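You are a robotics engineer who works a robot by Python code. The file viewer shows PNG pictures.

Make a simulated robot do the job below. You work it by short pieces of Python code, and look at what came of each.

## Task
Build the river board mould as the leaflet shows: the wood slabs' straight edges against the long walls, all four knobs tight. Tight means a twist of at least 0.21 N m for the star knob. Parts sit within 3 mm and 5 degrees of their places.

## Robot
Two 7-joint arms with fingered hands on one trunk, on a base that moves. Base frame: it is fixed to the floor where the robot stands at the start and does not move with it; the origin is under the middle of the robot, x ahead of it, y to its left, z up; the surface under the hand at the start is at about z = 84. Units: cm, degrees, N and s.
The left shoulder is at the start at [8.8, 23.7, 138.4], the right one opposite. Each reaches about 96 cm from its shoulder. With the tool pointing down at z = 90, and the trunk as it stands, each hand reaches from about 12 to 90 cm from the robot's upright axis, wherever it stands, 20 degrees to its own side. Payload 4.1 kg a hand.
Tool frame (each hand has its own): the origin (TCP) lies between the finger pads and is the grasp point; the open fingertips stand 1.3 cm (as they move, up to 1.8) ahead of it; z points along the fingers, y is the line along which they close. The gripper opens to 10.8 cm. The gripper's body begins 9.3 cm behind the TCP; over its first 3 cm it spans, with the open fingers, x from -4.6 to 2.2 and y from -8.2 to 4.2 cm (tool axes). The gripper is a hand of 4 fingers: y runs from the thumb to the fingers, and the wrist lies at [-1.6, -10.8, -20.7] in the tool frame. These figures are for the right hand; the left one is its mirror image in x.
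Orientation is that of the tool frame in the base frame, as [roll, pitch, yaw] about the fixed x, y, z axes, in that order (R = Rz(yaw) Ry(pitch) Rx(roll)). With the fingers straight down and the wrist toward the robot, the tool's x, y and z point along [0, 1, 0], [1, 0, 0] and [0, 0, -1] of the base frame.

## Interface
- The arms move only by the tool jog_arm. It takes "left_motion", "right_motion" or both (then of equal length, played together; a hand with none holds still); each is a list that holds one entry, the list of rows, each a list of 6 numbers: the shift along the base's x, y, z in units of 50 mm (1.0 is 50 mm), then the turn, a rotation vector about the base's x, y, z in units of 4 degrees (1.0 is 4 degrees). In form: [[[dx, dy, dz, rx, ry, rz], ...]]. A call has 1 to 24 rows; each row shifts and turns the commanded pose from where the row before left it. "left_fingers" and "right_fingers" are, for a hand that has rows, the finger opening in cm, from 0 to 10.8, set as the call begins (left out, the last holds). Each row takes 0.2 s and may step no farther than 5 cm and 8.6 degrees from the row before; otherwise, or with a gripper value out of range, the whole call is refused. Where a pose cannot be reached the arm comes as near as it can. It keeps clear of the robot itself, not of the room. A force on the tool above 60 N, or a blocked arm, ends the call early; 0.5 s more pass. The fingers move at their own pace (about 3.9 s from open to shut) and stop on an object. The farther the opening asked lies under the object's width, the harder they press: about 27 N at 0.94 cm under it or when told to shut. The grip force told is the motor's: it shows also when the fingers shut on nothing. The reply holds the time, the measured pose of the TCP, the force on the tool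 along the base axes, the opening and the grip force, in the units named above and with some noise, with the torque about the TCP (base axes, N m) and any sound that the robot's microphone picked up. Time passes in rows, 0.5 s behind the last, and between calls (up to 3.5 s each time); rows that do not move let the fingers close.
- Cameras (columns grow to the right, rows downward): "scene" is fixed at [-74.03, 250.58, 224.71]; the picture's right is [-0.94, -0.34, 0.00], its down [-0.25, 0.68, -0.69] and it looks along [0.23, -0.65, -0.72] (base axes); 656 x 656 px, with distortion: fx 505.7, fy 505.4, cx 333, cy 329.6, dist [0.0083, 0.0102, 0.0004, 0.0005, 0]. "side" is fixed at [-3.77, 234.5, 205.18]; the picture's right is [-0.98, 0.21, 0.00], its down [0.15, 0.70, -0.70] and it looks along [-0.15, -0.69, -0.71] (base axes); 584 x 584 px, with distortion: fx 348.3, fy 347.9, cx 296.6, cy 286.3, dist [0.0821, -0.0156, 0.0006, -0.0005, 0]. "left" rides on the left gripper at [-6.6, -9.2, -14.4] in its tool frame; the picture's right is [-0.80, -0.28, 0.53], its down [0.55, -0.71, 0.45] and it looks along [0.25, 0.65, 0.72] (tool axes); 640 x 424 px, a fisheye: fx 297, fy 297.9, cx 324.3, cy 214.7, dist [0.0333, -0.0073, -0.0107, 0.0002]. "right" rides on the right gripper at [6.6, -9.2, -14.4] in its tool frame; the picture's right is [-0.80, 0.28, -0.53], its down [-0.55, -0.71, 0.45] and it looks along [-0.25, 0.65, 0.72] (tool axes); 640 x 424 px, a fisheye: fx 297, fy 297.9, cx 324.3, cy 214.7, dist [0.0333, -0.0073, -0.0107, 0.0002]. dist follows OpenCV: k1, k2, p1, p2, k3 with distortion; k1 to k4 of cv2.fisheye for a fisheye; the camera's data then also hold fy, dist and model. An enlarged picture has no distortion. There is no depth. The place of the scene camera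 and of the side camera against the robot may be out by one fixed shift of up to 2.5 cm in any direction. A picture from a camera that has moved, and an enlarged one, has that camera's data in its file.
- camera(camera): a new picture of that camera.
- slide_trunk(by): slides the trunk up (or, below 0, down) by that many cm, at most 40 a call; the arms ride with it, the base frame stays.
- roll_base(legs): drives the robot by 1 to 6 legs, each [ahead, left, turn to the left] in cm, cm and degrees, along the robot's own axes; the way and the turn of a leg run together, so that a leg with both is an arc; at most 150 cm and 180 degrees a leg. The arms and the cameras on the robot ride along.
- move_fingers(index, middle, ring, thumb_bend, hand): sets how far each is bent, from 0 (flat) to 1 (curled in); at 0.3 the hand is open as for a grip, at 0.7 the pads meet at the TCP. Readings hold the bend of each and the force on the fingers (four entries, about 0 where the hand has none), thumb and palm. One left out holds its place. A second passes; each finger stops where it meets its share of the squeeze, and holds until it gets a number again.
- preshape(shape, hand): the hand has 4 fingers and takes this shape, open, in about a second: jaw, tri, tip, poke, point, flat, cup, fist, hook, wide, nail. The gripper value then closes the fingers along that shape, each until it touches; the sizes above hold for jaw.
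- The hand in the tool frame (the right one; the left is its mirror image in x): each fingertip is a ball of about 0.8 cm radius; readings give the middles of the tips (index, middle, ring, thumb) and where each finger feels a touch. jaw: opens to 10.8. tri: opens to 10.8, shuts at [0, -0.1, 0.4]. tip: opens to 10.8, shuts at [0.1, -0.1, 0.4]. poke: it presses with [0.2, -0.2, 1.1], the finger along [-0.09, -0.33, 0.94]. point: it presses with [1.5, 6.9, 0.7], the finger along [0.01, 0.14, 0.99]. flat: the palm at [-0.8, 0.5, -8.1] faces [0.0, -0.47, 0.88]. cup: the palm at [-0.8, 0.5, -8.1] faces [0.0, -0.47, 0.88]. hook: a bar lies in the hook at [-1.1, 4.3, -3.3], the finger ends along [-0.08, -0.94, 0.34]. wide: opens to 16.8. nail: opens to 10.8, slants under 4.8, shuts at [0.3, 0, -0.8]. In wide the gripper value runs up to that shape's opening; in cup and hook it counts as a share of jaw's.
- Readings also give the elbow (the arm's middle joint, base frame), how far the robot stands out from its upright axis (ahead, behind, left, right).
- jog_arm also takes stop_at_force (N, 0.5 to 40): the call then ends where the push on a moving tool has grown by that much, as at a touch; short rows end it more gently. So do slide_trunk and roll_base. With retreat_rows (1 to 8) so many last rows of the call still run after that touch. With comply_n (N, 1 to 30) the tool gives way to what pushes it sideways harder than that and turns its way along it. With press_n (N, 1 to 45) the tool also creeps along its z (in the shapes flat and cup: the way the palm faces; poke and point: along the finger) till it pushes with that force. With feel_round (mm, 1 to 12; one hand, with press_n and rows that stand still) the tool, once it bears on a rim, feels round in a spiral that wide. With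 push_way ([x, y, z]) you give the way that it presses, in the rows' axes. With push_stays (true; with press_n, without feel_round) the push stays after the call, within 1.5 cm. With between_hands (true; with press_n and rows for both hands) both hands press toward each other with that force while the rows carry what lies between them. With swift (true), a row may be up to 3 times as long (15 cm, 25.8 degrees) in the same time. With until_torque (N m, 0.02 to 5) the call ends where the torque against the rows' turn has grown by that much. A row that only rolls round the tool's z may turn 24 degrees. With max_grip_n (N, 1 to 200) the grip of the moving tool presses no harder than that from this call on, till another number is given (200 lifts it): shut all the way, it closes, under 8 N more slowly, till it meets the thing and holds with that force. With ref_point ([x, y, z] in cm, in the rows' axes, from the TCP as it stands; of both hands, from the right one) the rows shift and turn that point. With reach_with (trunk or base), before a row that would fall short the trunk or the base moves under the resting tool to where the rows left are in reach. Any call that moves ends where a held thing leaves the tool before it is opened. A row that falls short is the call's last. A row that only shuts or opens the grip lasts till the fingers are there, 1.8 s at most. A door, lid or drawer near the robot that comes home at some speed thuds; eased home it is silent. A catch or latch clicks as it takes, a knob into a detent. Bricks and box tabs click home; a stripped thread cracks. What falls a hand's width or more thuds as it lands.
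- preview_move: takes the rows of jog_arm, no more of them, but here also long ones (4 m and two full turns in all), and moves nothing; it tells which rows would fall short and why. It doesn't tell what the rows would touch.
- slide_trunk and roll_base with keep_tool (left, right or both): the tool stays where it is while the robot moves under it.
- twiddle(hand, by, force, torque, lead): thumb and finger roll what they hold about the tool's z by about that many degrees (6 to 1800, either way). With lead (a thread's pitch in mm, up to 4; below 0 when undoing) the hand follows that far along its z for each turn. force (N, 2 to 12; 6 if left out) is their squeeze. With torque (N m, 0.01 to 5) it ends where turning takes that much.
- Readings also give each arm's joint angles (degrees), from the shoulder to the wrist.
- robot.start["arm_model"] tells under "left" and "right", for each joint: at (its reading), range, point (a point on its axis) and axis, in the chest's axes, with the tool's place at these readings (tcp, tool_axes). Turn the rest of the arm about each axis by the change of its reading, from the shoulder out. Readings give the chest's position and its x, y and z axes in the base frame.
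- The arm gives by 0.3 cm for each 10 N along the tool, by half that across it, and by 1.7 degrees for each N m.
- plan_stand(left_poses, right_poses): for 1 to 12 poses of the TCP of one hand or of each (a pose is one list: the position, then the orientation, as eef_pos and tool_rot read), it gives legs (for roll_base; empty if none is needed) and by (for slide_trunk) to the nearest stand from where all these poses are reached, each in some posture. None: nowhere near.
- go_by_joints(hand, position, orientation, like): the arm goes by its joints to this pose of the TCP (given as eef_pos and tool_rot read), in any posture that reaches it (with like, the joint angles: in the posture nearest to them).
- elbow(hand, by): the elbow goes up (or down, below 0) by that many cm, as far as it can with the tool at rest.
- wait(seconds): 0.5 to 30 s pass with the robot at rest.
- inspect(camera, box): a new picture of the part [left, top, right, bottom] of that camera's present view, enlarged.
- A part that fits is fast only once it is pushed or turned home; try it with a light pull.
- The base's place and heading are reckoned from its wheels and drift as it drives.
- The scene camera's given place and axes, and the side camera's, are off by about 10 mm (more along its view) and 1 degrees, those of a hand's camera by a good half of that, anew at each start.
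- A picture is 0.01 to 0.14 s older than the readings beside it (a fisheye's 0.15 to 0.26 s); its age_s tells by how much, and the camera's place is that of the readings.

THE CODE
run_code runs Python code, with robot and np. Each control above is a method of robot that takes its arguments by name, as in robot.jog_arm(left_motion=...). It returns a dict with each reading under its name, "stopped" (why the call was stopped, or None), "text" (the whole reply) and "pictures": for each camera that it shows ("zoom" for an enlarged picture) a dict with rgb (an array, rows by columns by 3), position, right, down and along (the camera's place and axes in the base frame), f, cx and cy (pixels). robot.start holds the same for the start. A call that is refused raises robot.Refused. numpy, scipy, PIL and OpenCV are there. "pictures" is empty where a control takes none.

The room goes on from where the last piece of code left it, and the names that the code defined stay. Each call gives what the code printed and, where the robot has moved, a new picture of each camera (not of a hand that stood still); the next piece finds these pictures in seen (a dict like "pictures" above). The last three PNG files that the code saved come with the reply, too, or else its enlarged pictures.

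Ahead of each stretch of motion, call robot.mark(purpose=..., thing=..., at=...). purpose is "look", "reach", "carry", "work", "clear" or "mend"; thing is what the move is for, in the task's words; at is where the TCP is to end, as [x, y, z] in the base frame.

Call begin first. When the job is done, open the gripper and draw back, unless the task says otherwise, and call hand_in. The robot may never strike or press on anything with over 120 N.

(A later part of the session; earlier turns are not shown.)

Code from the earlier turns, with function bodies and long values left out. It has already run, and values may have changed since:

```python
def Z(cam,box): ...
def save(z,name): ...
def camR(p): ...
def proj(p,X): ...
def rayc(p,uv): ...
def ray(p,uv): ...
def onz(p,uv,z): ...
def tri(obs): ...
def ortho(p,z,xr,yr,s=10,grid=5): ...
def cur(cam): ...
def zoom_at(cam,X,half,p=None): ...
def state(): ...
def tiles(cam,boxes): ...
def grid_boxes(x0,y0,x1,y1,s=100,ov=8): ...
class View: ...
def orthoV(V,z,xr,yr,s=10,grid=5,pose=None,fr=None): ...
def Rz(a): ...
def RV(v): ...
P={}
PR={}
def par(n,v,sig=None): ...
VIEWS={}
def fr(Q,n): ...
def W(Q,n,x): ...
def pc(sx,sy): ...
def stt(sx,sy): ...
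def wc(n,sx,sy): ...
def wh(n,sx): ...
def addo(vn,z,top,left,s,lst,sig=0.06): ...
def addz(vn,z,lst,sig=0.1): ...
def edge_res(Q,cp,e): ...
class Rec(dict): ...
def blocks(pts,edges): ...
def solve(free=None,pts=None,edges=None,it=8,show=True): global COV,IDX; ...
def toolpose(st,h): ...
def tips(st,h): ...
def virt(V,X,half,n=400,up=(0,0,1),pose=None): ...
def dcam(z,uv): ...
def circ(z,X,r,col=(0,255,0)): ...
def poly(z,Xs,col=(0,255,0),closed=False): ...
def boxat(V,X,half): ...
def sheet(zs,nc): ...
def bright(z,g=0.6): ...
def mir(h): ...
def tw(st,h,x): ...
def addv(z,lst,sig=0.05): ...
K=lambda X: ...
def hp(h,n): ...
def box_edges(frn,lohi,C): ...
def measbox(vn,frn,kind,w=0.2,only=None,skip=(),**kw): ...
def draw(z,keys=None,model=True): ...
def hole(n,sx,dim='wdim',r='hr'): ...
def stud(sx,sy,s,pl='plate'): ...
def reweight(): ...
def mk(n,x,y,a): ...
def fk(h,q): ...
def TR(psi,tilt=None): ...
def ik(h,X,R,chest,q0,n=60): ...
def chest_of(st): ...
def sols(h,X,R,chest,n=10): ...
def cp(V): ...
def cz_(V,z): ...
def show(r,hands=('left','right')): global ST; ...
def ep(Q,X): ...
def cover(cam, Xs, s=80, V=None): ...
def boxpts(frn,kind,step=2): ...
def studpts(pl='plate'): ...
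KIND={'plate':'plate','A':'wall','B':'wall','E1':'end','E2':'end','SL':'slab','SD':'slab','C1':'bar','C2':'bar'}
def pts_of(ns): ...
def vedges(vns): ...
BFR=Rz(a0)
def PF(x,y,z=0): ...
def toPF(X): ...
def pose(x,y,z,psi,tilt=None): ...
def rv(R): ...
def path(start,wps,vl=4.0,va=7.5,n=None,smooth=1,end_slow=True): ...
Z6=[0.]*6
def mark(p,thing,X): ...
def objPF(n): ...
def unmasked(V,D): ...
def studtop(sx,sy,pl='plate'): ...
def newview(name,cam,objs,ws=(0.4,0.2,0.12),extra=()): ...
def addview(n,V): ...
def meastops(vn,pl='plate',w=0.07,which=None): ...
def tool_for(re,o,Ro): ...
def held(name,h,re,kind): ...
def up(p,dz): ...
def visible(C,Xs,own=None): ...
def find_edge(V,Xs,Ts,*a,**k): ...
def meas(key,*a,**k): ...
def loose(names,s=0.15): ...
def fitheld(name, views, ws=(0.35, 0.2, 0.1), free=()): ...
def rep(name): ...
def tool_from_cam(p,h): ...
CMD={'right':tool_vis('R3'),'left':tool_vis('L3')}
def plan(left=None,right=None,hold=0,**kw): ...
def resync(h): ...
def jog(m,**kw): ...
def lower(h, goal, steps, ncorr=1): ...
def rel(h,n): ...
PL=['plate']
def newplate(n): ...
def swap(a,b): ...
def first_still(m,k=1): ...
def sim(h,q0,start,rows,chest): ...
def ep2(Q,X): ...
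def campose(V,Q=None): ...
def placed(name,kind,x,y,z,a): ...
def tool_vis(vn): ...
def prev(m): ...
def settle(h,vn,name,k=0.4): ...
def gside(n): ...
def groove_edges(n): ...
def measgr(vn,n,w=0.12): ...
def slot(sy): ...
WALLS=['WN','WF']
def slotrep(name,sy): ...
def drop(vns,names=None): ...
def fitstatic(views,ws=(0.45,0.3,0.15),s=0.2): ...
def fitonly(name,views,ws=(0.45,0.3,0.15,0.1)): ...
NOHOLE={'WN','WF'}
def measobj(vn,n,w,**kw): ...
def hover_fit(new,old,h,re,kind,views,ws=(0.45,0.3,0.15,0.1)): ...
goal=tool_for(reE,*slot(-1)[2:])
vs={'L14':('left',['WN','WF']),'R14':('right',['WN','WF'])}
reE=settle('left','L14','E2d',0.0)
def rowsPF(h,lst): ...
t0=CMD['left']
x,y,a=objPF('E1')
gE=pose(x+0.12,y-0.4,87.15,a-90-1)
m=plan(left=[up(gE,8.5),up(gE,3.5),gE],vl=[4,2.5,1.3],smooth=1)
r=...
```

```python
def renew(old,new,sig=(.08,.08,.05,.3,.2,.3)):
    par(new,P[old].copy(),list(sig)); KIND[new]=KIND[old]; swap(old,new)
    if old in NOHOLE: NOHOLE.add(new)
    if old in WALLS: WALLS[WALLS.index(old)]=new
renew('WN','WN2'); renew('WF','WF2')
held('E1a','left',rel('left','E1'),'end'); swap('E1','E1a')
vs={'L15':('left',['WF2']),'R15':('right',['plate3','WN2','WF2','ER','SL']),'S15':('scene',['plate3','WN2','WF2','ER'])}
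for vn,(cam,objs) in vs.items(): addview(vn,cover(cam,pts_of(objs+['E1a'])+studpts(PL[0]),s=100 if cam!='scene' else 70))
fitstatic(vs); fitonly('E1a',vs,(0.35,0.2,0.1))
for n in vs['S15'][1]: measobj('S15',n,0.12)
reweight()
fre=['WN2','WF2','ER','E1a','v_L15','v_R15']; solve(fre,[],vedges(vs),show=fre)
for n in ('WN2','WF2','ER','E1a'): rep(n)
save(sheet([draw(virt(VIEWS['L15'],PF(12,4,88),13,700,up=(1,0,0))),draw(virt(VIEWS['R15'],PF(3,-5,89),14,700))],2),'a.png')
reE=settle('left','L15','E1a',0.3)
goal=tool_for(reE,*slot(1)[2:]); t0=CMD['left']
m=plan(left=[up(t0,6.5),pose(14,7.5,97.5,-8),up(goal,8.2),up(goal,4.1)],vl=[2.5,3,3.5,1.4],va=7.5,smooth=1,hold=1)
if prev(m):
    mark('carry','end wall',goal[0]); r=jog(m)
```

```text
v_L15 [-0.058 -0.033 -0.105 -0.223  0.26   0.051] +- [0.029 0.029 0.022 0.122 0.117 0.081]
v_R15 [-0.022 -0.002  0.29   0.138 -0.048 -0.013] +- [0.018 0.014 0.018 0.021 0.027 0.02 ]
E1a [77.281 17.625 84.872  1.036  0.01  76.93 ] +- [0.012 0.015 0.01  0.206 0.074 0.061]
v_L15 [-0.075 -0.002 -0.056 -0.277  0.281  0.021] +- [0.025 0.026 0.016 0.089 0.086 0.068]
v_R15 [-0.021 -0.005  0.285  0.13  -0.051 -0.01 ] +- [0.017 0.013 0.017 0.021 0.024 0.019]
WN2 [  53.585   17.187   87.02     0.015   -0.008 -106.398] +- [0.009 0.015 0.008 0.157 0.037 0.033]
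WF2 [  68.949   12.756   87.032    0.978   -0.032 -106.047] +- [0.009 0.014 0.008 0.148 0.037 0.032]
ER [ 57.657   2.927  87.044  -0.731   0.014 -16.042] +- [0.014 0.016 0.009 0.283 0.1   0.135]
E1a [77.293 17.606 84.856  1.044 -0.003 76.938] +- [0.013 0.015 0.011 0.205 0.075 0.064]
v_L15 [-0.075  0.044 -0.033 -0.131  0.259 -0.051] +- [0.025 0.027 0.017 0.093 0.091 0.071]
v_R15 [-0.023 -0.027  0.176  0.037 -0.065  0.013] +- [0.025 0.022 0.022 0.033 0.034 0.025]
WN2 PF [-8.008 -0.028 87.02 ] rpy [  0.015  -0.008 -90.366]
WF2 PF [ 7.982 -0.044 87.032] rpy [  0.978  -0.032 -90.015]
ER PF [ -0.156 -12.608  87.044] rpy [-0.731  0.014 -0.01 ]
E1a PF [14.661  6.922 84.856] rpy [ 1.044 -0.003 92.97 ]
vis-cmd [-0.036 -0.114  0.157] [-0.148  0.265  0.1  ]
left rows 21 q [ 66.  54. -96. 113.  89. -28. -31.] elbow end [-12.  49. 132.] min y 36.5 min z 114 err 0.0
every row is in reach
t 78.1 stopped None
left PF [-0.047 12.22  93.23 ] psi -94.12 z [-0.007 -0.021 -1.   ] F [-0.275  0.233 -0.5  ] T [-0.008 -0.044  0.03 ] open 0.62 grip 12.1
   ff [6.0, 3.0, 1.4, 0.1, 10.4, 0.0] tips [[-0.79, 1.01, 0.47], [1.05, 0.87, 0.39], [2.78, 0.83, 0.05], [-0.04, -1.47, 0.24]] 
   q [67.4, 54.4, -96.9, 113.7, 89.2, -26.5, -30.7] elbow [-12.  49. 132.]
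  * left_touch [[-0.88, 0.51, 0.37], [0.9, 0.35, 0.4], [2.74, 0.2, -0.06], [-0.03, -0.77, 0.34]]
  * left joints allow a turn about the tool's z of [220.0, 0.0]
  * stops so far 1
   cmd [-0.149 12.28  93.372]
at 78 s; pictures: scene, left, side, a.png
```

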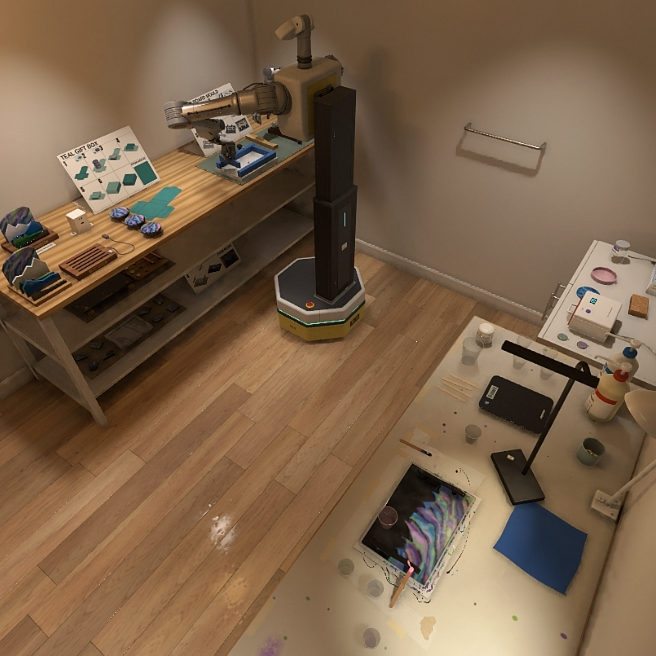

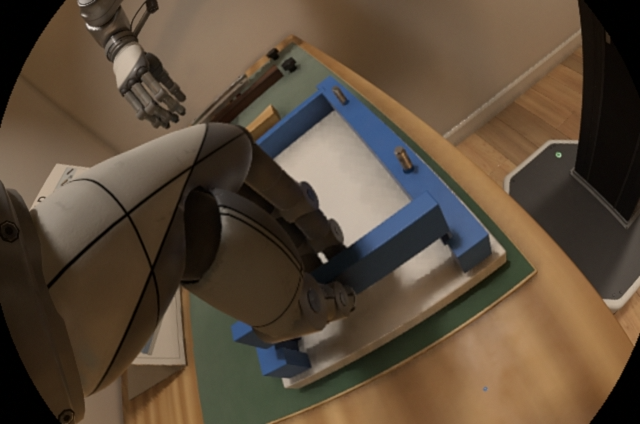

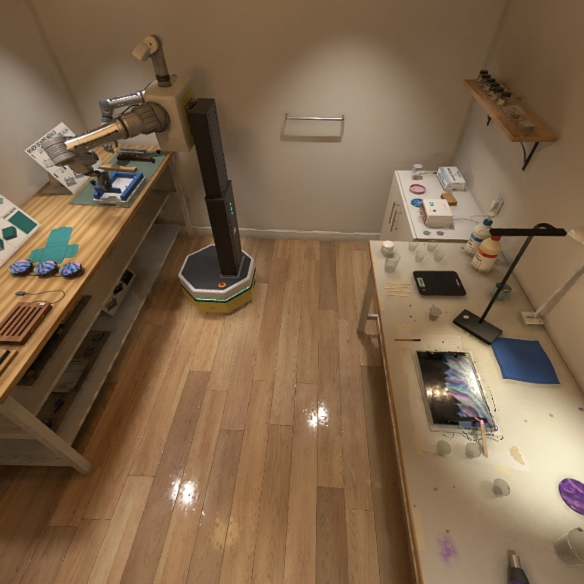

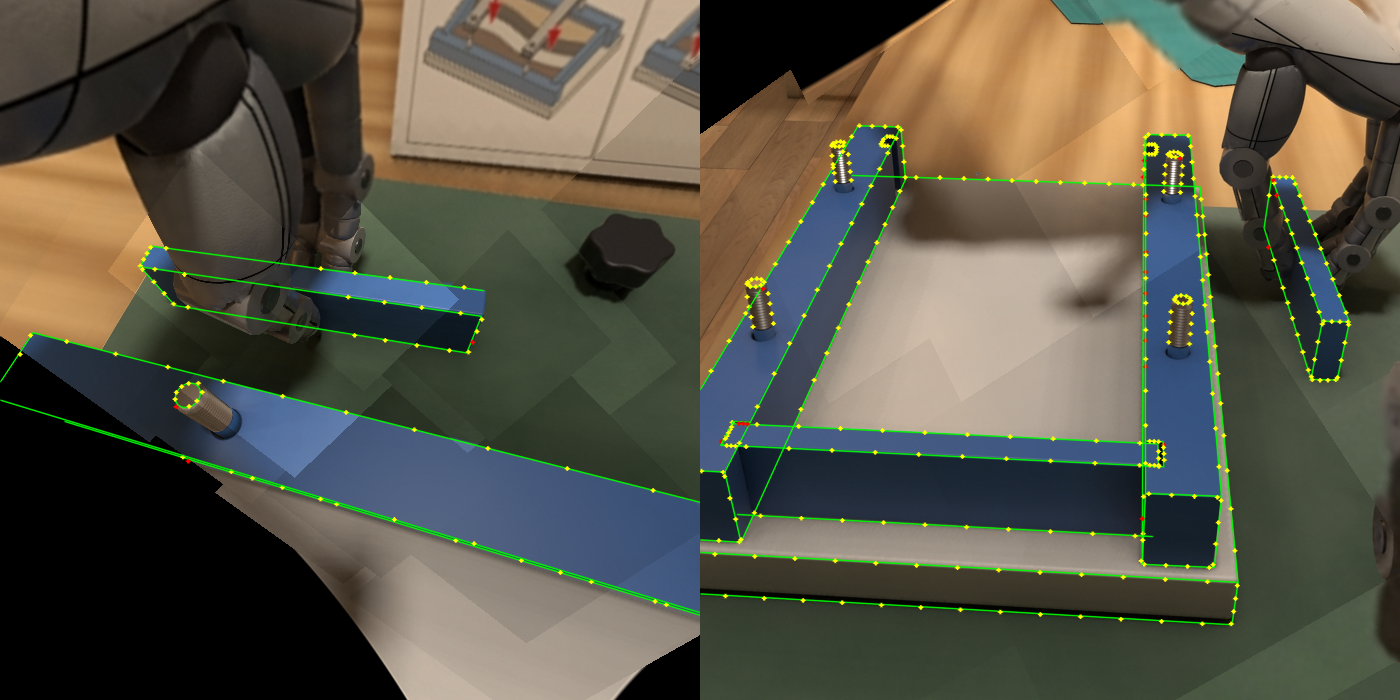

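```python
def flat(n):
    m,s=PR[n]; m=m.copy(); s=s.copy(); m[3:5]=0; s[3:5]=0.02; m[2]=87.025; s[2]=0.01; PR[n]=(m,s)
for n in ('WN2','WF2'): flat(n)
vs={'L16':('left',['plate3','WN2','WF2','ER']),'R16':('right',['plate3','WN2','WF2','ER','SL']),'S16':('scene',['plate3','WN2','WF2'])}
hover_fit('E1b','E1a','left',reE,'end',vs)
for n in vs['S16'][1]: measobj('S16',n,0.12)
reweight()
fre=['WN2','WF2','ER','E1b','v_L16','v_R16','v_R15']; solve(fre,[],vedges(list(vs)+['R15']),show=fre)
for n in ('WN2','WF2','ER'): rep(n)
slotrep('E1b',1)
a,b,_,_=slot(1)
save(sheet([draw(virt(VIEWS['L16'],PF(0,12,91),11,750,up=(0,-1,0))),draw(virt(VIEWS['R16'],PF(0,12,91),11,750))],2),'a.png')
save(sheet([draw(bright(virt(VIEWS['L16'],X,2.5,500,up=(0,-1,0)))) for X in (b,a)],2),'b.png')
```

```text
v_L16 [ 0.123  0.233 -0.299  0.038 -0.188 -0.077] +- [0.027 0.022 0.015 0.042 0.058 0.047]
v_R16 [-0.027 -0.053  0.16   0.009 -0.056  0.015] +- [0.018 0.013 0.017 0.02  0.027 0.019]
E1b [ 64.817  27.05   91.178   0.194  -0.444 -15.94 ] +- [0.008 0.012 0.007 0.277 0.065 0.076]
v_L16 [ 0.11   0.21  -0.303  0.001 -0.169 -0.066] +- [0.024 0.017 0.011 0.031 0.053 0.04 ]
v_R16 [-0.028 -0.053  0.158  0.01  -0.052  0.008] +- [0.018 0.013 0.016 0.02  0.026 0.019]
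WN2 [  53.583   17.178   87.026    0.006    0.003 -106.405] +- [0.004 0.008 0.005 0.02  0.016 0.022]
WF2 [  68.906   12.767   87.026    0.01    -0.001 -106.037] +- [0.005 0.009 0.006 0.02  0.016 0.023]
ER [ 57.645   2.945  87.029  -0.797   0.003 -16.1  ] +- [0.01  0.018 0.013 0.22  0.132 0.157]
E1b [ 64.816  27.047  91.18    0.183  -0.422 -15.938] +- [0.008 0.013 0.007 0.277 0.066 0.077]
v_L16 [ 0.087  0.211 -0.291  0.004 -0.107 -0.099] +- [0.029 0.018 0.013 0.034 0.069 0.047]
v_R16 [-0.03  -0.047  0.155  0.015 -0.051  0.017] +- [0.022 0.016 0.019 0.024 0.032 0.022]
v_R15 [-0.026 -0.017  0.176  0.047 -0.064  0.023] +- [0.019 0.015 0.015 0.021 0.024 0.019]
WN2 PF [-8.008 -0.037 87.026] rpy [  0.006   0.003 -90.373]
WF2 PF [ 7.937 -0.044 87.026] rpy [  0.01   -0.001 -90.005]
ER PF [ -0.173 -12.595  87.029] rpy [-0.797  0.003 -0.068]
E1b PF [ 0.063 12.551 91.18 ] rpy [ 0.183 -0.422  0.094]
end -1 bottom minus groove [0.091 0.097 0.94 ]
end 1 bottom minus groove [0.025 0.124 1.049]
at 78 s; pictures: a.png, b.png
```

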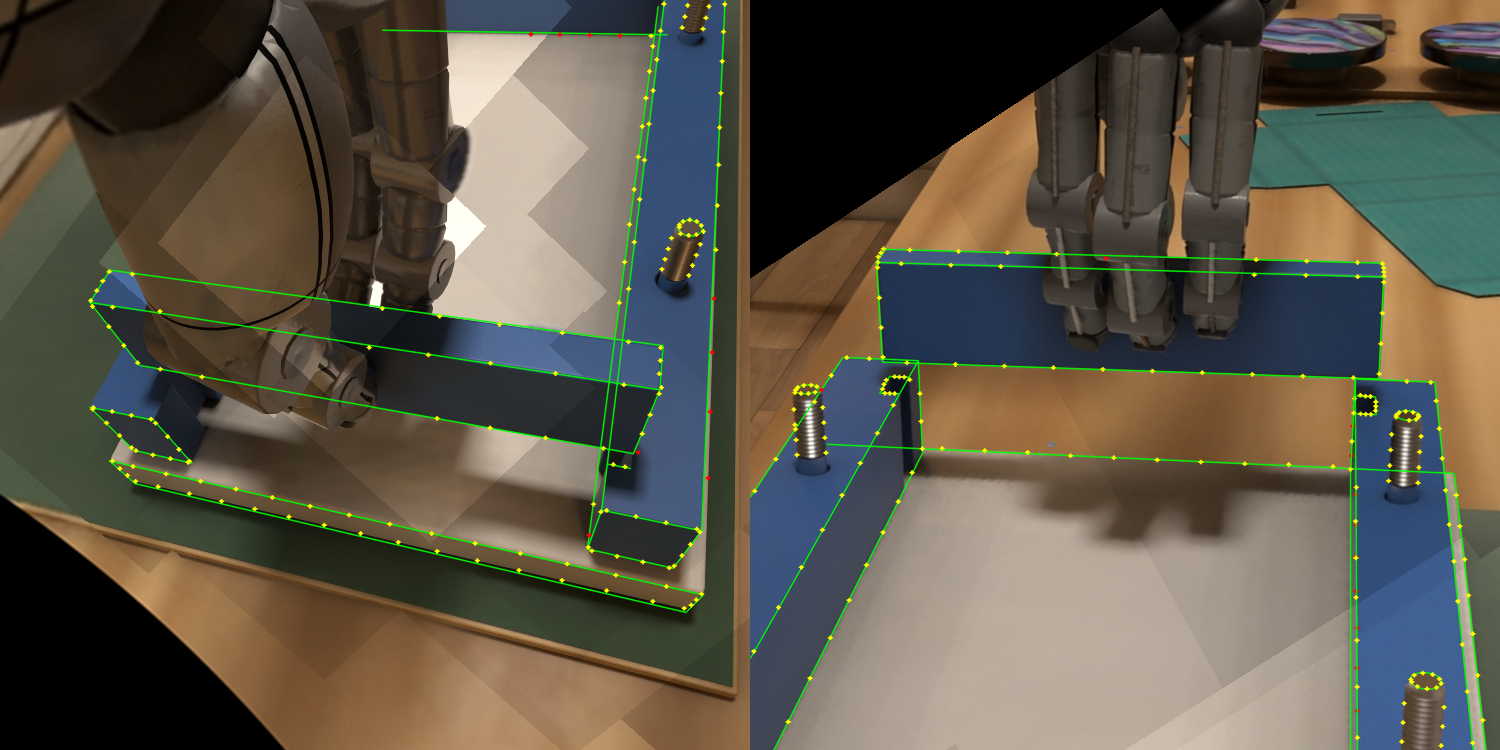

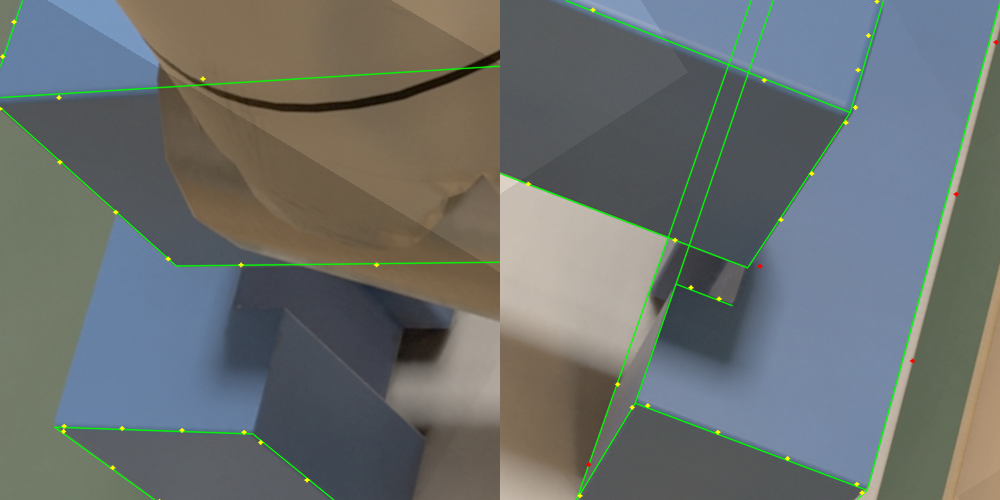

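```python
reE=settle('left','L16','E1b',0.0)
r=jog(rowsPF('left',[(-0.04,-0.10,-0.15,0,-1.1,-0.09),(0,0,-0.2),(0,0,-0.2)]))
vs={'L17':('left',['WN2','WF2']),'R17':('right',['WN2','WF2']),'S17':('scene',['WN2','WF2'])}
hover_fit('E1c','E1b','left',reE,'end',vs,ws=(0.3,0.15,0.1)); slotrep('E1c',1)
save(sheet([draw(virt(VIEWS['L17'],PF(0,12,91),10,500,up=(0,-1,0))),draw(virt(VIEWS['R17'],PF(0,12,91),10,500))],2),'a.png')
```

```text
vis-cmd [0.096 0.069 0.007] [-0.175  0.194  0.075]
t 79.2 stopped None
left PF [-0.215 12.047 92.6  ] psi -93.95 z [ 0.016 -0.026 -1.   ] F [ 0.041  0.22  -0.2  ] T [ 0.014  0.025 -0.01 ] open 0.72 grip 11.8
   ff [5.9, 3.2, 1.5, 0.0, 10.5, 0.0] tips [[-0.79, 1.01, 0.47], [0.87, 0.91, 0.4], [2.78, 0.83, 0.05], [-0.04, -1.47, 0.24]] 
   q [66.9, 54.0, -98.3, 113.9, 84.9, -24.4, -28.4] elbow [-12.  49. 132.]
  * left_touch [[-0.9, 0.5, 0.39], [0.89, 0.36, 0.4], [2.66, 0.2, -0.01], [0.03, -0.82, 0.32]]
  * left joints allow a turn about the tool's z of [220.0, 0.0]
  * stops so far 1
   cmd [-0.093 12.249 92.829]
v_L17 [ 0.134  0.095 -0.088  0.056 -0.003 -0.068] +- [0.035 0.023 0.017 0.046 0.085 0.056]
v_R17 [-0.032 -0.013  0.122  0.025 -0.033  0.008] +- [0.022 0.017 0.021 0.025 0.031 0.024]
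E1c [ 64.7    26.863  90.579   0.173  -1.784 -15.918] +- [0.008 0.013 0.007 0.279 0.066 0.076]
v_L17 [ 0.107  0.096 -0.101  0.052  0.038 -0.044] +- [0.031 0.017 0.012 0.034 0.074 0.046]
v_R17 [-0.029 -0.012  0.125  0.029 -0.037  0.005] +- [0.021 0.017 0.02  0.025 0.03  0.023]
E1c PF [ 0.002 12.342 90.579] rpy [ 0.173 -1.784  0.113]
end -1 bottom minus groove [ 0.033 -0.115  0.166]
end 1 bottom minus groove [-0.04  -0.082  0.622]
at 79 s; pictures: scene, left, side, a.png
```

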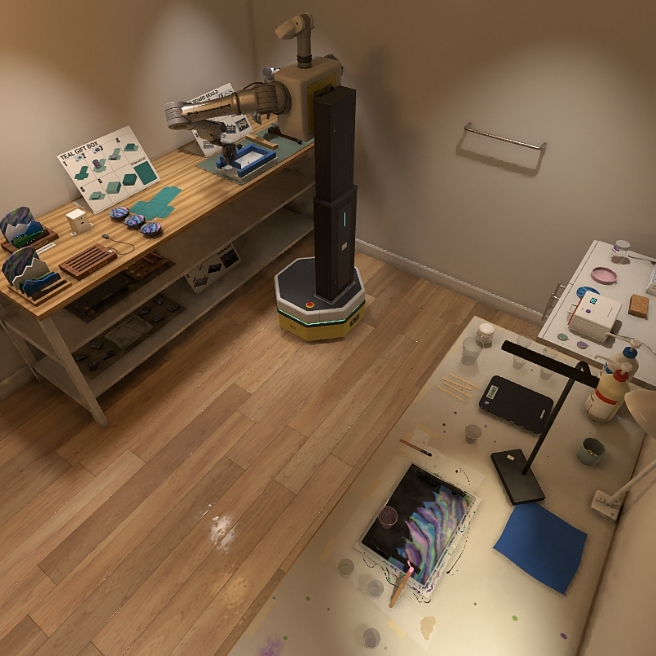

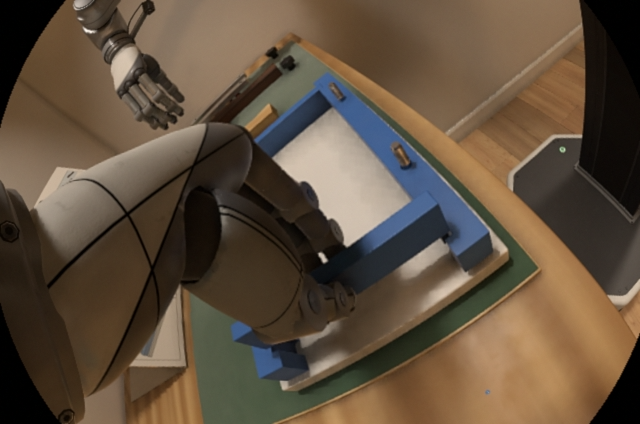

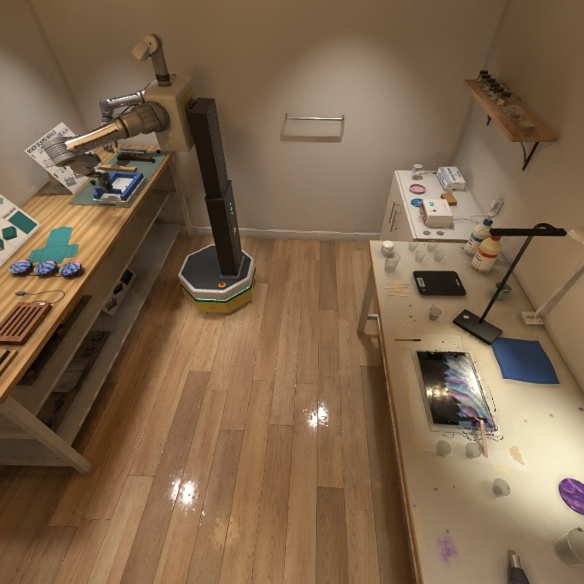

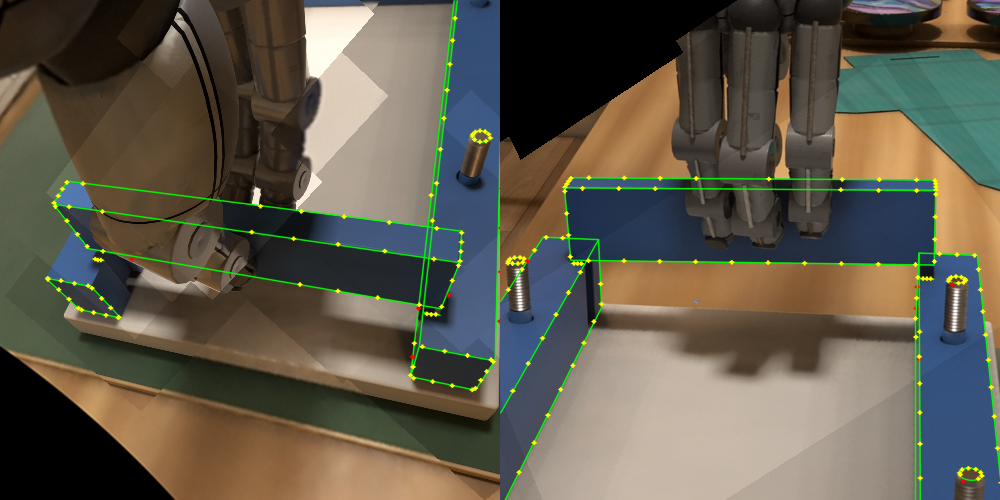

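```python
reE=settle('left','L17','E1c',0.0)
m=rowsPF('left',[(0.03,0.09,-0.04),(0,0,-0.1),(0,0,-0.12),(0,0,-0.14),(-0.05,0,-0.12),(0,0,-0.14),(0,0,-0.16),(0.01,0,-0.2,0,0.5,0),(0.02,0,-0.3,0,0.6,0),(0.02,0,-0.4,0,0.4,0)]+[(0,0,-0.45)]*3+[(0,0,-0.3),(0,0,-0.18),(0,0,-0.12)])
r=jog(m,stop_at_force=5)
```

```text
vis-cmd [-0.057 -0.137 -0.094] [-0.264 -0.174  0.015]
t 82.9 stopped None
left PF [ 0.07  12.285 89.01 ] psi -93.92 z [-0.01  -0.019 -1.   ] F [-0.467  0.178  0.1  ] T [0.01  0.003 0.01 ] open 0.72 grip 12.1
   ff [6.2, 3.2, 0.6, 0.0, 9.9, 0.0] tips [[-0.79, 1.01, 0.47], [0.87, 0.91, 0.4], [2.78, 0.95, 0.07], [-0.04, -1.47, 0.24]] 
   q [64.3, 50.9, -98.2, 108.6, 89.1, -24.4, -34.0] elbow [-12.  47. 130.]
  * left_touch [[-0.9, 0.41, 0.31], [0.89, 0.33, 0.36], [2.69, 0.27, 0.02], [0.05, -0.77, 0.25]]
  * left joints allow a turn about the tool's z of [220.0, 0.0]
  * stops so far 1
   cmd [-0.12  12.202 89.065]
at 83 s; pictures: scene, left, side
```

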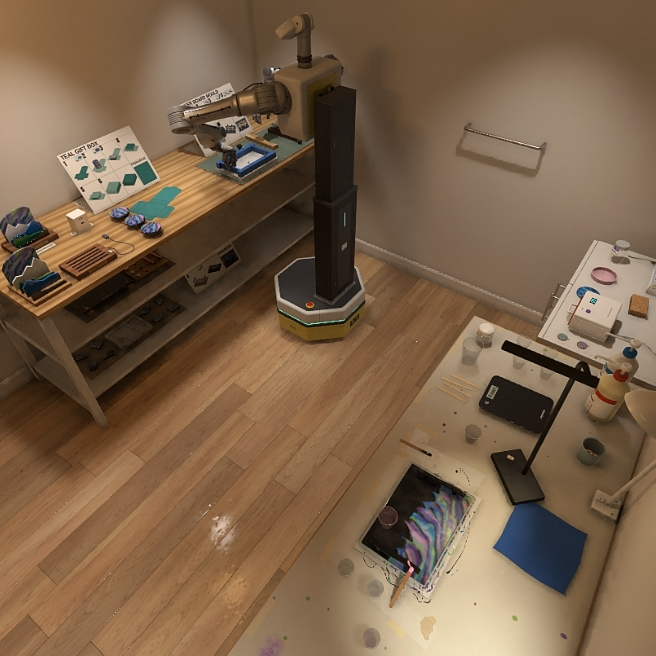

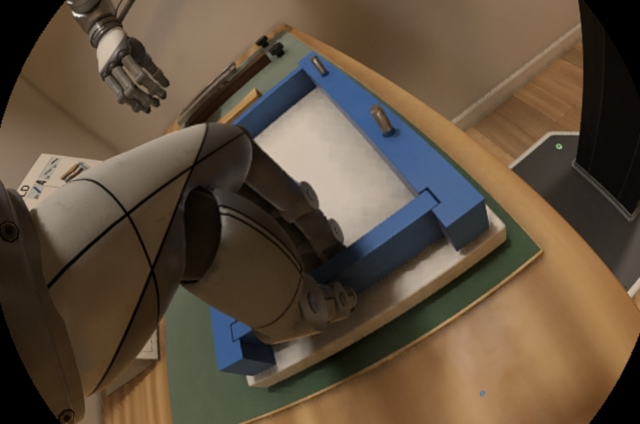

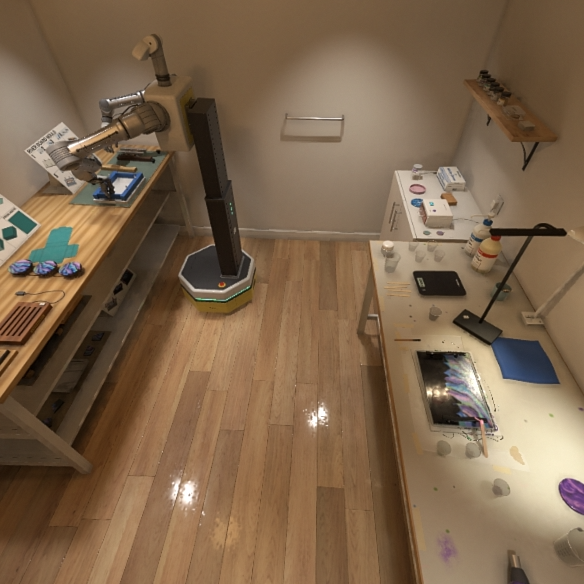

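```python
placed('EL','end',0,12.44,0.1,0); swap('E1c','EL')
print(P['sdim'],P['zmat'],P['pdim'],P['bdim'],P['bth']); rep('SL'); rep('SD')
ims=[]
for n,vn in (('SL','R1'),('SL','R10'),('SD','R0'),('SD','R1')):
    for z in (P['sdim'][2],0.05):
        ims.append(orthoV(VIEWS[vn],z,(-13,13),(-7,1),28,grid=1,pose=campose(VIEWS[vn]),fr=fr(P,n)))
im=np.hstack(ims); save((255*(im/255.)**0.6),'a.png')
save(sheet([bright(virt(VIEWS['R5'],W(P,'SL',[-11.7,-2,1]),4,500)),bright(virt(VIEWS['S0'],W(P,'SL',[-11.7,-2,1]),4,500)),bright(virt(VIEWS['S0'],W(P,'SD',[-11.7,-2,1]),4,500))],3),'b.png')
```

```text
[11.745  3.     2.168] [84.854] [ 9.956 14.966  2.06 ] [9.463 1.085 2.744 7.988] [1.166]
SL PF [ 12.426 -24.122  84.854] rpy [ 0.     0.    -3.218]
SD PF [  7.493 -39.815  84.854] rpy [ 0.     0.    -0.067]
at 83 s; pictures: a.png, b.png
```

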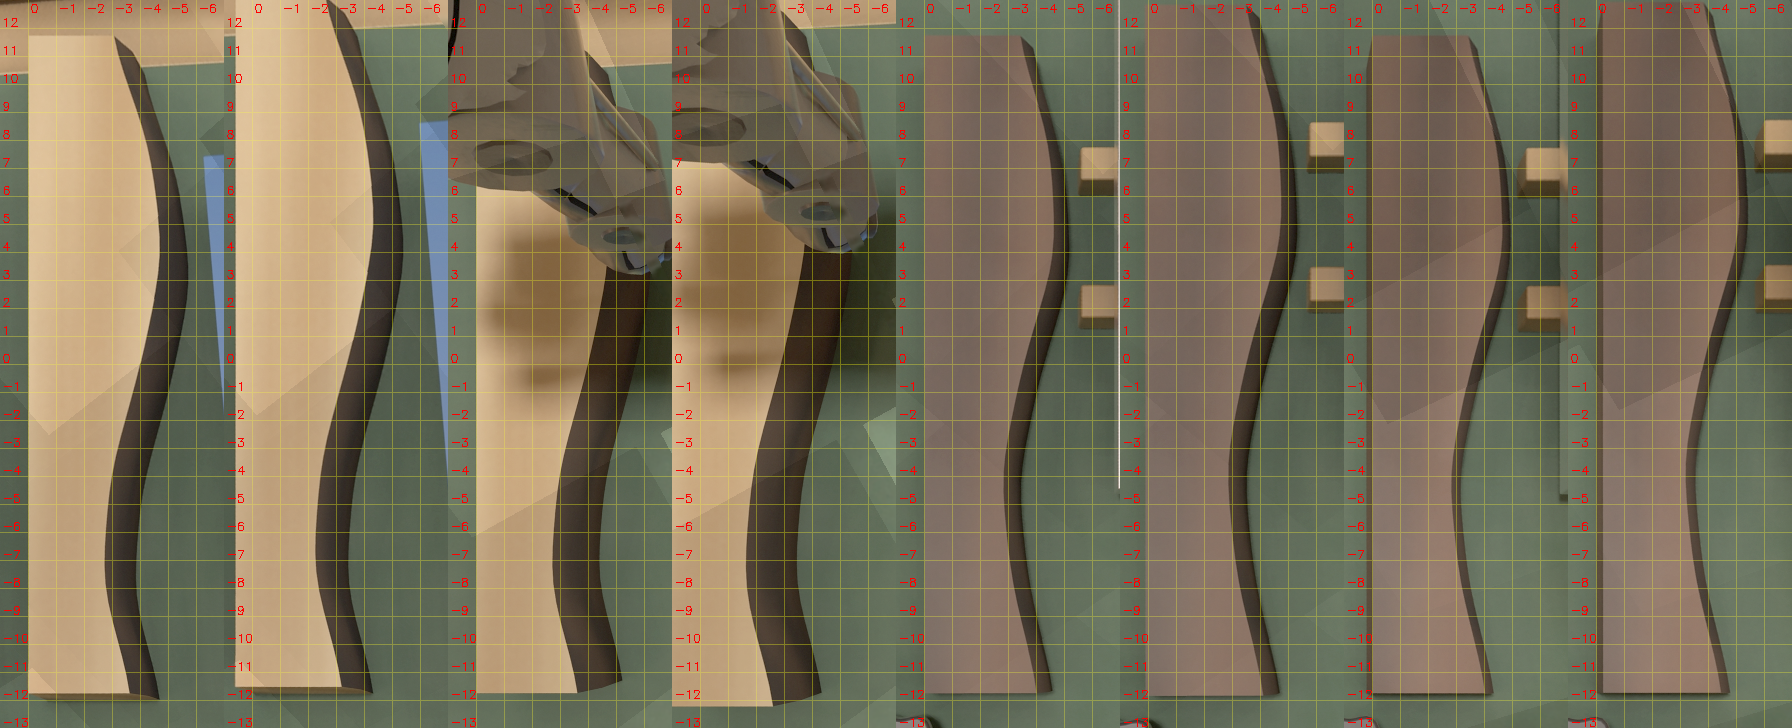

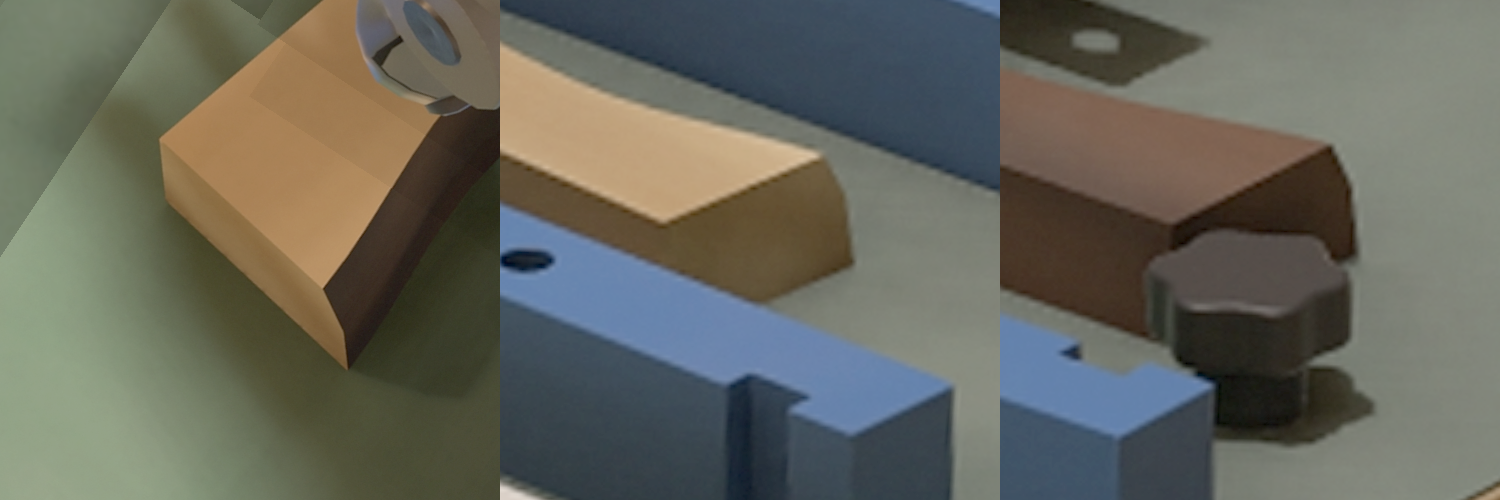

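```python
t0=CMD['left']
mark('clear','end wall',up(t0,6)[0])
r=jog(first_still(plan(left=[up(t0,6)],vl=2.5,smooth=0)),left_fingers=2.8)
CMD['right']=tool_vis('R17')
zm=P['zmat'][0]
gS=(W(P,'SL',[1.9,-2.38,1.48]),TR(P['SL'][2]+90+1))
m=plan(left=[pose(13,26,98,-88)],right=[up(gS,6),up(gS,2.6)],vl=3,smooth=1)
if r['stopped'] is None and prev(m):
    mark('reach','light wood slab',gS[0]); r=jog(m)
    vs={'R18':('right',['SL','SD','plate3','ER']),'L18':('left',['plate3','WN2','WF2','ER','EL'])}
    for vn,(cam,objs) in vs.items(): addview(vn,cover(cam,pts_of(objs),s=100))
    fitstatic(vs); print(toPF(tool_vis('R18')[0]),toPF(tool_vis('L18')[0]),toPF(gS[0]))
    save(sheet([draw(virt(VIEWS['R18'],PF(10,-24,87),13,700,up=(0,1,0))),draw(virt(VIEWS['L18'],PF(0,3,89),16,700))],2),'a.png')
```

```text
t 85.2 stopped None
left PF [ 0.112 12.141 95.03 ] psi -94.02 z [-0.008 -0.019 -1.   ] F [-0.454  0.493  0.3  ] T [ 0.015 -0.016 -0.01 ] open 2.74 grip 0.0
   ff [0.1, 0.0, 0.0, 0.0, 0.0, 0.0] tips [[-0.93, 2.07, 0.46], [0.9, 2.15, 0.4], [2.77, 2.2, 0.03], [0.07, -2.36, 0.35]] 
   q [69.9, 55.3, -97.6, 115.2, 90.6, -26.6, -30.1] elbow [-12.  49. 134.]
  * left joints allow a turn about the tool's z of [220.0, 0.0]
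  * stops so far 1
   cmd [-0.12  12.202 95.065]
left rows 8 q [ 66.  58. -81.  86. 121. -48. -65.] elbow end [-13.  50. 134.] min y 49.0 min z 134 err 0.0
right rows 8 q [ 46.  46. -53.  70. 102. -64. -73.] elbow end [-16. -44. 121.] min y -49.5 min z 121 err 0.0
every row is in reach
t 87.2 stopped None
left PF [13.16 26.15 97.91] psi -88.43 z [-0.002  0.002 -1.   ] F [0.  0.  0.2] T [ 0.012 -0.007  0.   ] open 2.74 grip 0.0
   ff [0.0, 0.0, 0.0, 0.1, 0.0, 0.0] tips [[-0.93, 2.07, 0.46], [0.9, 2.15, 0.4], [2.77, 2.2, 0.03], [0.07, -2.36, 0.35]] 
   q [65.8, 58.8, -80.8, 87.6, 119.9, -47.9, -64.3] elbow [-14.  51. 134.]
right PF [ 14.138 -26.571  88.82 ] psi 87.57 z [-0.004 -0.003 -1.   ] F [ 0.907 -0.259  0.4  ] T [ 0.066 -0.012 -0.01 ] open 6.09 grip 0.1
   ff [0.0, 0.1, 0.0, 0.1, 0.0, 0.0] tips [[0.92, 3.91, 0.36], [-1.03, 3.74, 0.42], [-2.69, 3.98, 0.0], [-0.4, -3.87, 0.34]] 
   q [44.8, 47.1, -52.0, 72.1, 101.1, -63.3, -71.4] elbow [-17. -45. 121.]
  * left joints allow a turn about the tool's z of [140.0, -20.0]
  * right joints allow a turn about the tool's z of [250.0, -60.0]
  * stops so far 1
   cmd [13. 26. 98.]
   cmd [ 14.19  -26.605  88.934]
v_R18 [-0.105  0.048 -0.016 -0.022 -0.132  0.06 ] +- [0.022 0.019 0.013 0.034 0.043 0.022]
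v_L18 [ 0.377 -0.072  0.055  0.205 -0.323 -0.29 ] +- [0.018 0.013 0.017 0.021 0.028 0.021]
[ 14.147 -26.567  89.004] [12.997 26.039 97.96 ] [ 14.19  -26.605  86.334]
at 87 s; pictures: scene, right, left, side, a.png
```

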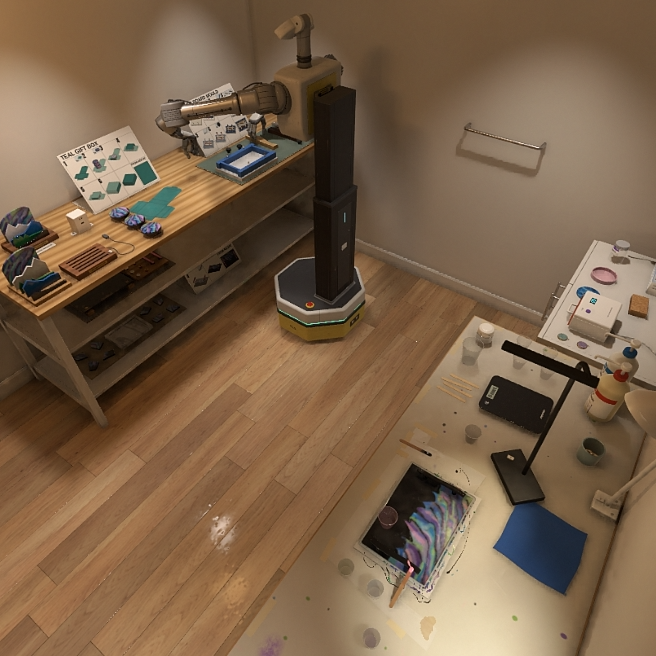

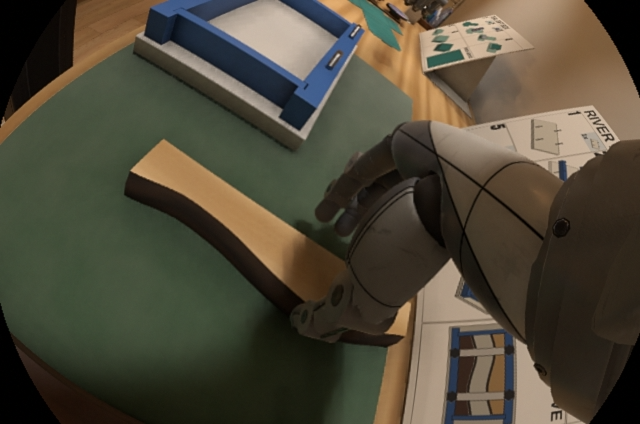

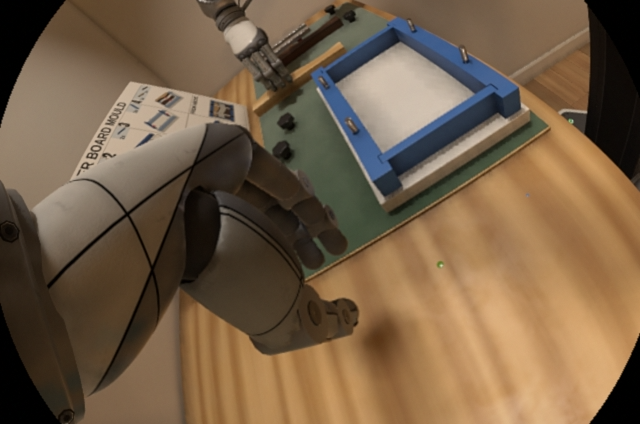

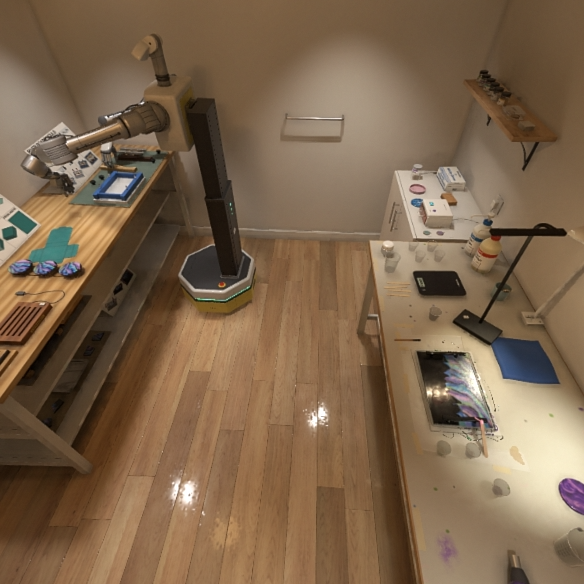

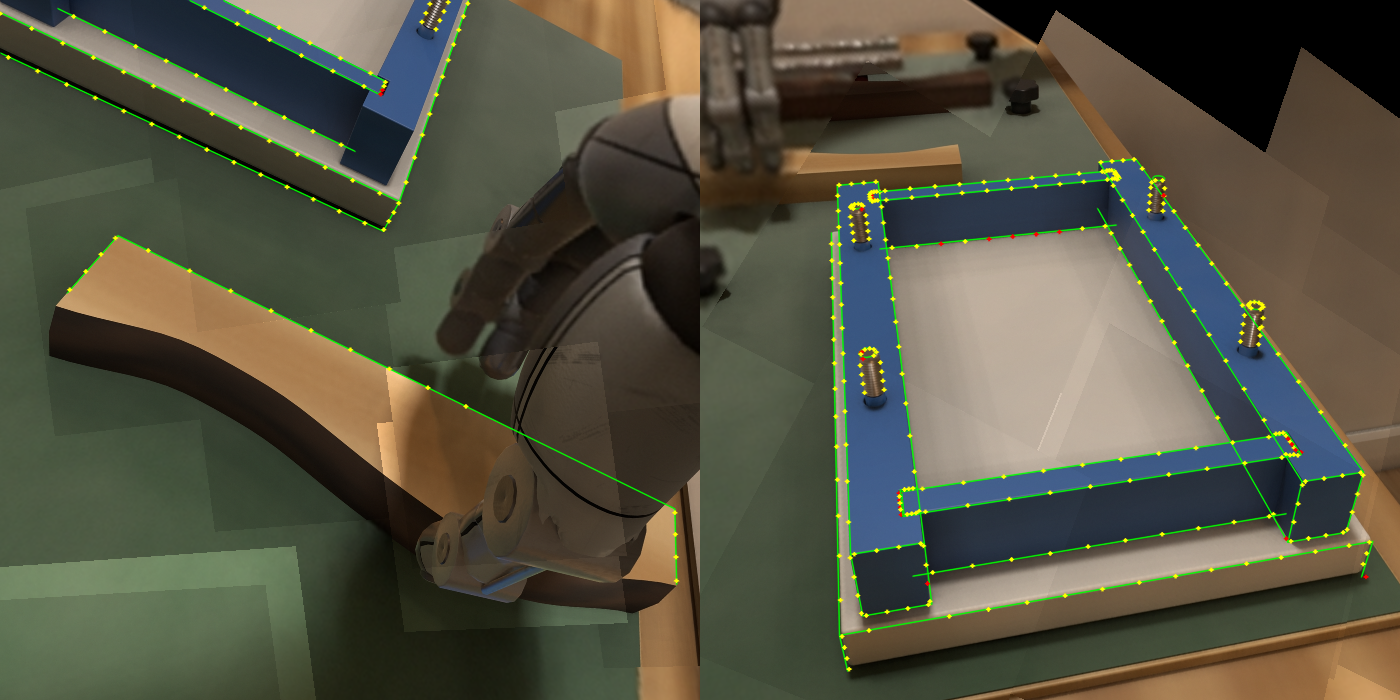

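```python
CMD['right']=((CMD['right'][0]+tool_vis('R18')[0])/2,CMD['right'][1]); CMD['left']=tool_vis('L18')
r=jog(plan(right=[gS],vl=1.0))
if r['stopped'] is None and np.linalg.norm(r['right_contact_force'])<3:
    r=jog({'right_motion':[[Z6]]},right_fingers=0,max_grip_n=15)
    held('SLa','right',rel('right','SL'),'slab'); swap('SL','SLa')
    newplate('plate4'); renew('WN2','WN3'); renew('WF2','WF3'); flat('WN3'); flat('WF3')
    vs={'R19':('right',['plate4','ER','WF3','WN3']),'L19':('left',['plate4','WN3','WF3','ER','EL','SD']),'S19':('scene',['plate4','WN3','WF3','ER','EL'])}
    for vn,(cam,objs) in vs.items(): addview(vn,cover(cam,pts_of(objs+['SLa']),s=100 if cam!='scene' else 70))
    fitstatic(vs); fitonly('SLa',vs)
    for w in (0.2,0.12):
        for vn in vs:
            for n in vs[vn][1]: measobj(vn,n,w)
        reweight(); fre=['plate4','WN3','WF3','ER','EL','SLa','v_L19','v_R19']; solve(fre,[],vedges(vs),show=fre if w<0.15 else False)
    for n in fre[:6]: rep(n)
    save(sheet([draw(virt(VIEWS['R19'],PF(10,-24,87),14,700,up=(0,1,0))),draw(bright(virt(VIEWS['L19'],PF(12,-24,87),14,700)))],2),'a.png')
```

```text
t 88.4 stopped None
right PF [ 14.031 -26.706  86.14 ] psi 87.57 z [-0.002 -0.003 -1.   ] F [-0.508 -0.042  0.   ] T [-0.003  0.01   0.02 ] open 6.09 grip 0.1
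   ff [0.1, 0.0, 0.0, 0.0, 0.0, 0.0] tips [[0.92, 3.91, 0.36], [-1.03, 3.74, 0.42], [-2.69, 3.98, 0.0], [-0.4, -3.87, 0.34]] 
   q [44.0, 44.4, -51.9, 67.5, 100.6, -62.8, -74.8] elbow [-17. -44. 120.]
  * right joints allow a turn about the tool's z of [240.0, -40.0]
  * stops so far 1
   cmd [ 14.19  -26.605  86.334]
t 89.9 stopped None
right PF [ 14.04  -26.734  86.15 ] psi 87.57 z [-0.002 -0.005 -1.   ] F [ 0.578 -0.562  0.3  ] T [-0.067  0.053 -0.02 ] open 4.36 grip 14.8
   ff [7.2, 4.3, 2.6, 0.1, 14.1, 0.0] tips [[0.8, 2.88, 0.42], [-1.0, 2.87, 0.46], [-2.75, 2.88, -0.01], [-0.3, -3.16, 0.26]] 
   q [44.0, 44.4, -51.9, 67.6, 100.5, -62.8, -74.7] elbow [-17. -44. 120.]
  * left_mean force [-0.2, -0.09, 0.03]
  * right_mean force [0.09, -0.07, 0.01]
  * right_touch [[0.85, 2.52, 0.4], [-1.01, 2.25, 0.38], [-2.69, 2.25, -0.01], [-0.43, -2.62, 0.47]]
  * right joints allow a turn about the tool's z of [240.0, -40.0]
  * stops so far 1
   cmd [ 14.19  -26.605  86.334]
v_R19 [ 0.15   0.03  -0.017  0.044 -0.099 -0.105] +- [0.016 0.015 0.021 0.032 0.029 0.028]
v_L19 [ 0.23   0.027  0.112  0.184 -0.174 -0.2  ] +- [0.012 0.011 0.014 0.014 0.018 0.019]
SLa [ 66.566 -11.66   84.849   0.295   0.01  -19.608] +- [0.011 0.021 0.009 0.462 0.057 0.084]
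v_R19 [ 0.125  0.032 -0.022  0.04  -0.088 -0.053] +- [0.015 0.014 0.016 0.027 0.029 0.023]
v_L19 [ 0.232  0.021  0.095  0.169 -0.189 -0.188] +- [0.012 0.01  0.013 0.014 0.017 0.019]
plate4 [ 61.251  15.025 -16.068] +- [0.009 0.013 0.033]
WN3 [  53.553   17.208   87.031    0.002   -0.014 -106.319] +- [0.009 0.014 0.006 0.02  0.017 0.031]
WF3 [  68.915   12.766   87.036   -0.      -0.008 -106.309] +- [0.009 0.015 0.006 0.02  0.016 0.028]
ER [ 57.666   2.97   87.041  -0.328   0.009 -16.066] +- [0.012 0.018 0.006 0.279 0.06  0.121]
EL [ 64.81   26.965  87.031   0.065   0.363 -16.562] +- [0.02  0.029 0.024 0.266 0.196 0.222]
SLa [ 66.538 -11.654  84.858  -0.08    0.029 -19.625] +- [0.011 0.023 0.01  0.447 0.058 0.081]
v_L19 [ 0.2    0.018  0.012  0.139 -0.168 -0.137] +- [0.022 0.016 0.02  0.018 0.023 0.026]
v_R19 [ 0.037 -0.04  -0.058 -0.062  0.029  0.023] +- [0.02  0.021 0.019 0.032 0.039 0.029]
plate4 PF [-0.043  0.011 84.854] rpy [ 0.     0.    -0.036]
WN3 PF [-8.045 -0.017 87.031] rpy [  0.002  -0.014 -90.287]
WF3 PF [ 7.947 -0.043 87.036] rpy [ -0.     -0.008 -90.277]
ER PF [ -0.16  -12.565  87.041] rpy [-0.328  0.009 -0.034]
EL PF [ 0.079 12.47  87.031] rpy [ 0.065  0.363 -0.53 ]
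SLa PF [ 12.406 -24.17   84.858] rpy [-0.08   0.029 -3.593]
at 90 s; pictures: scene, right, side, a.png
```

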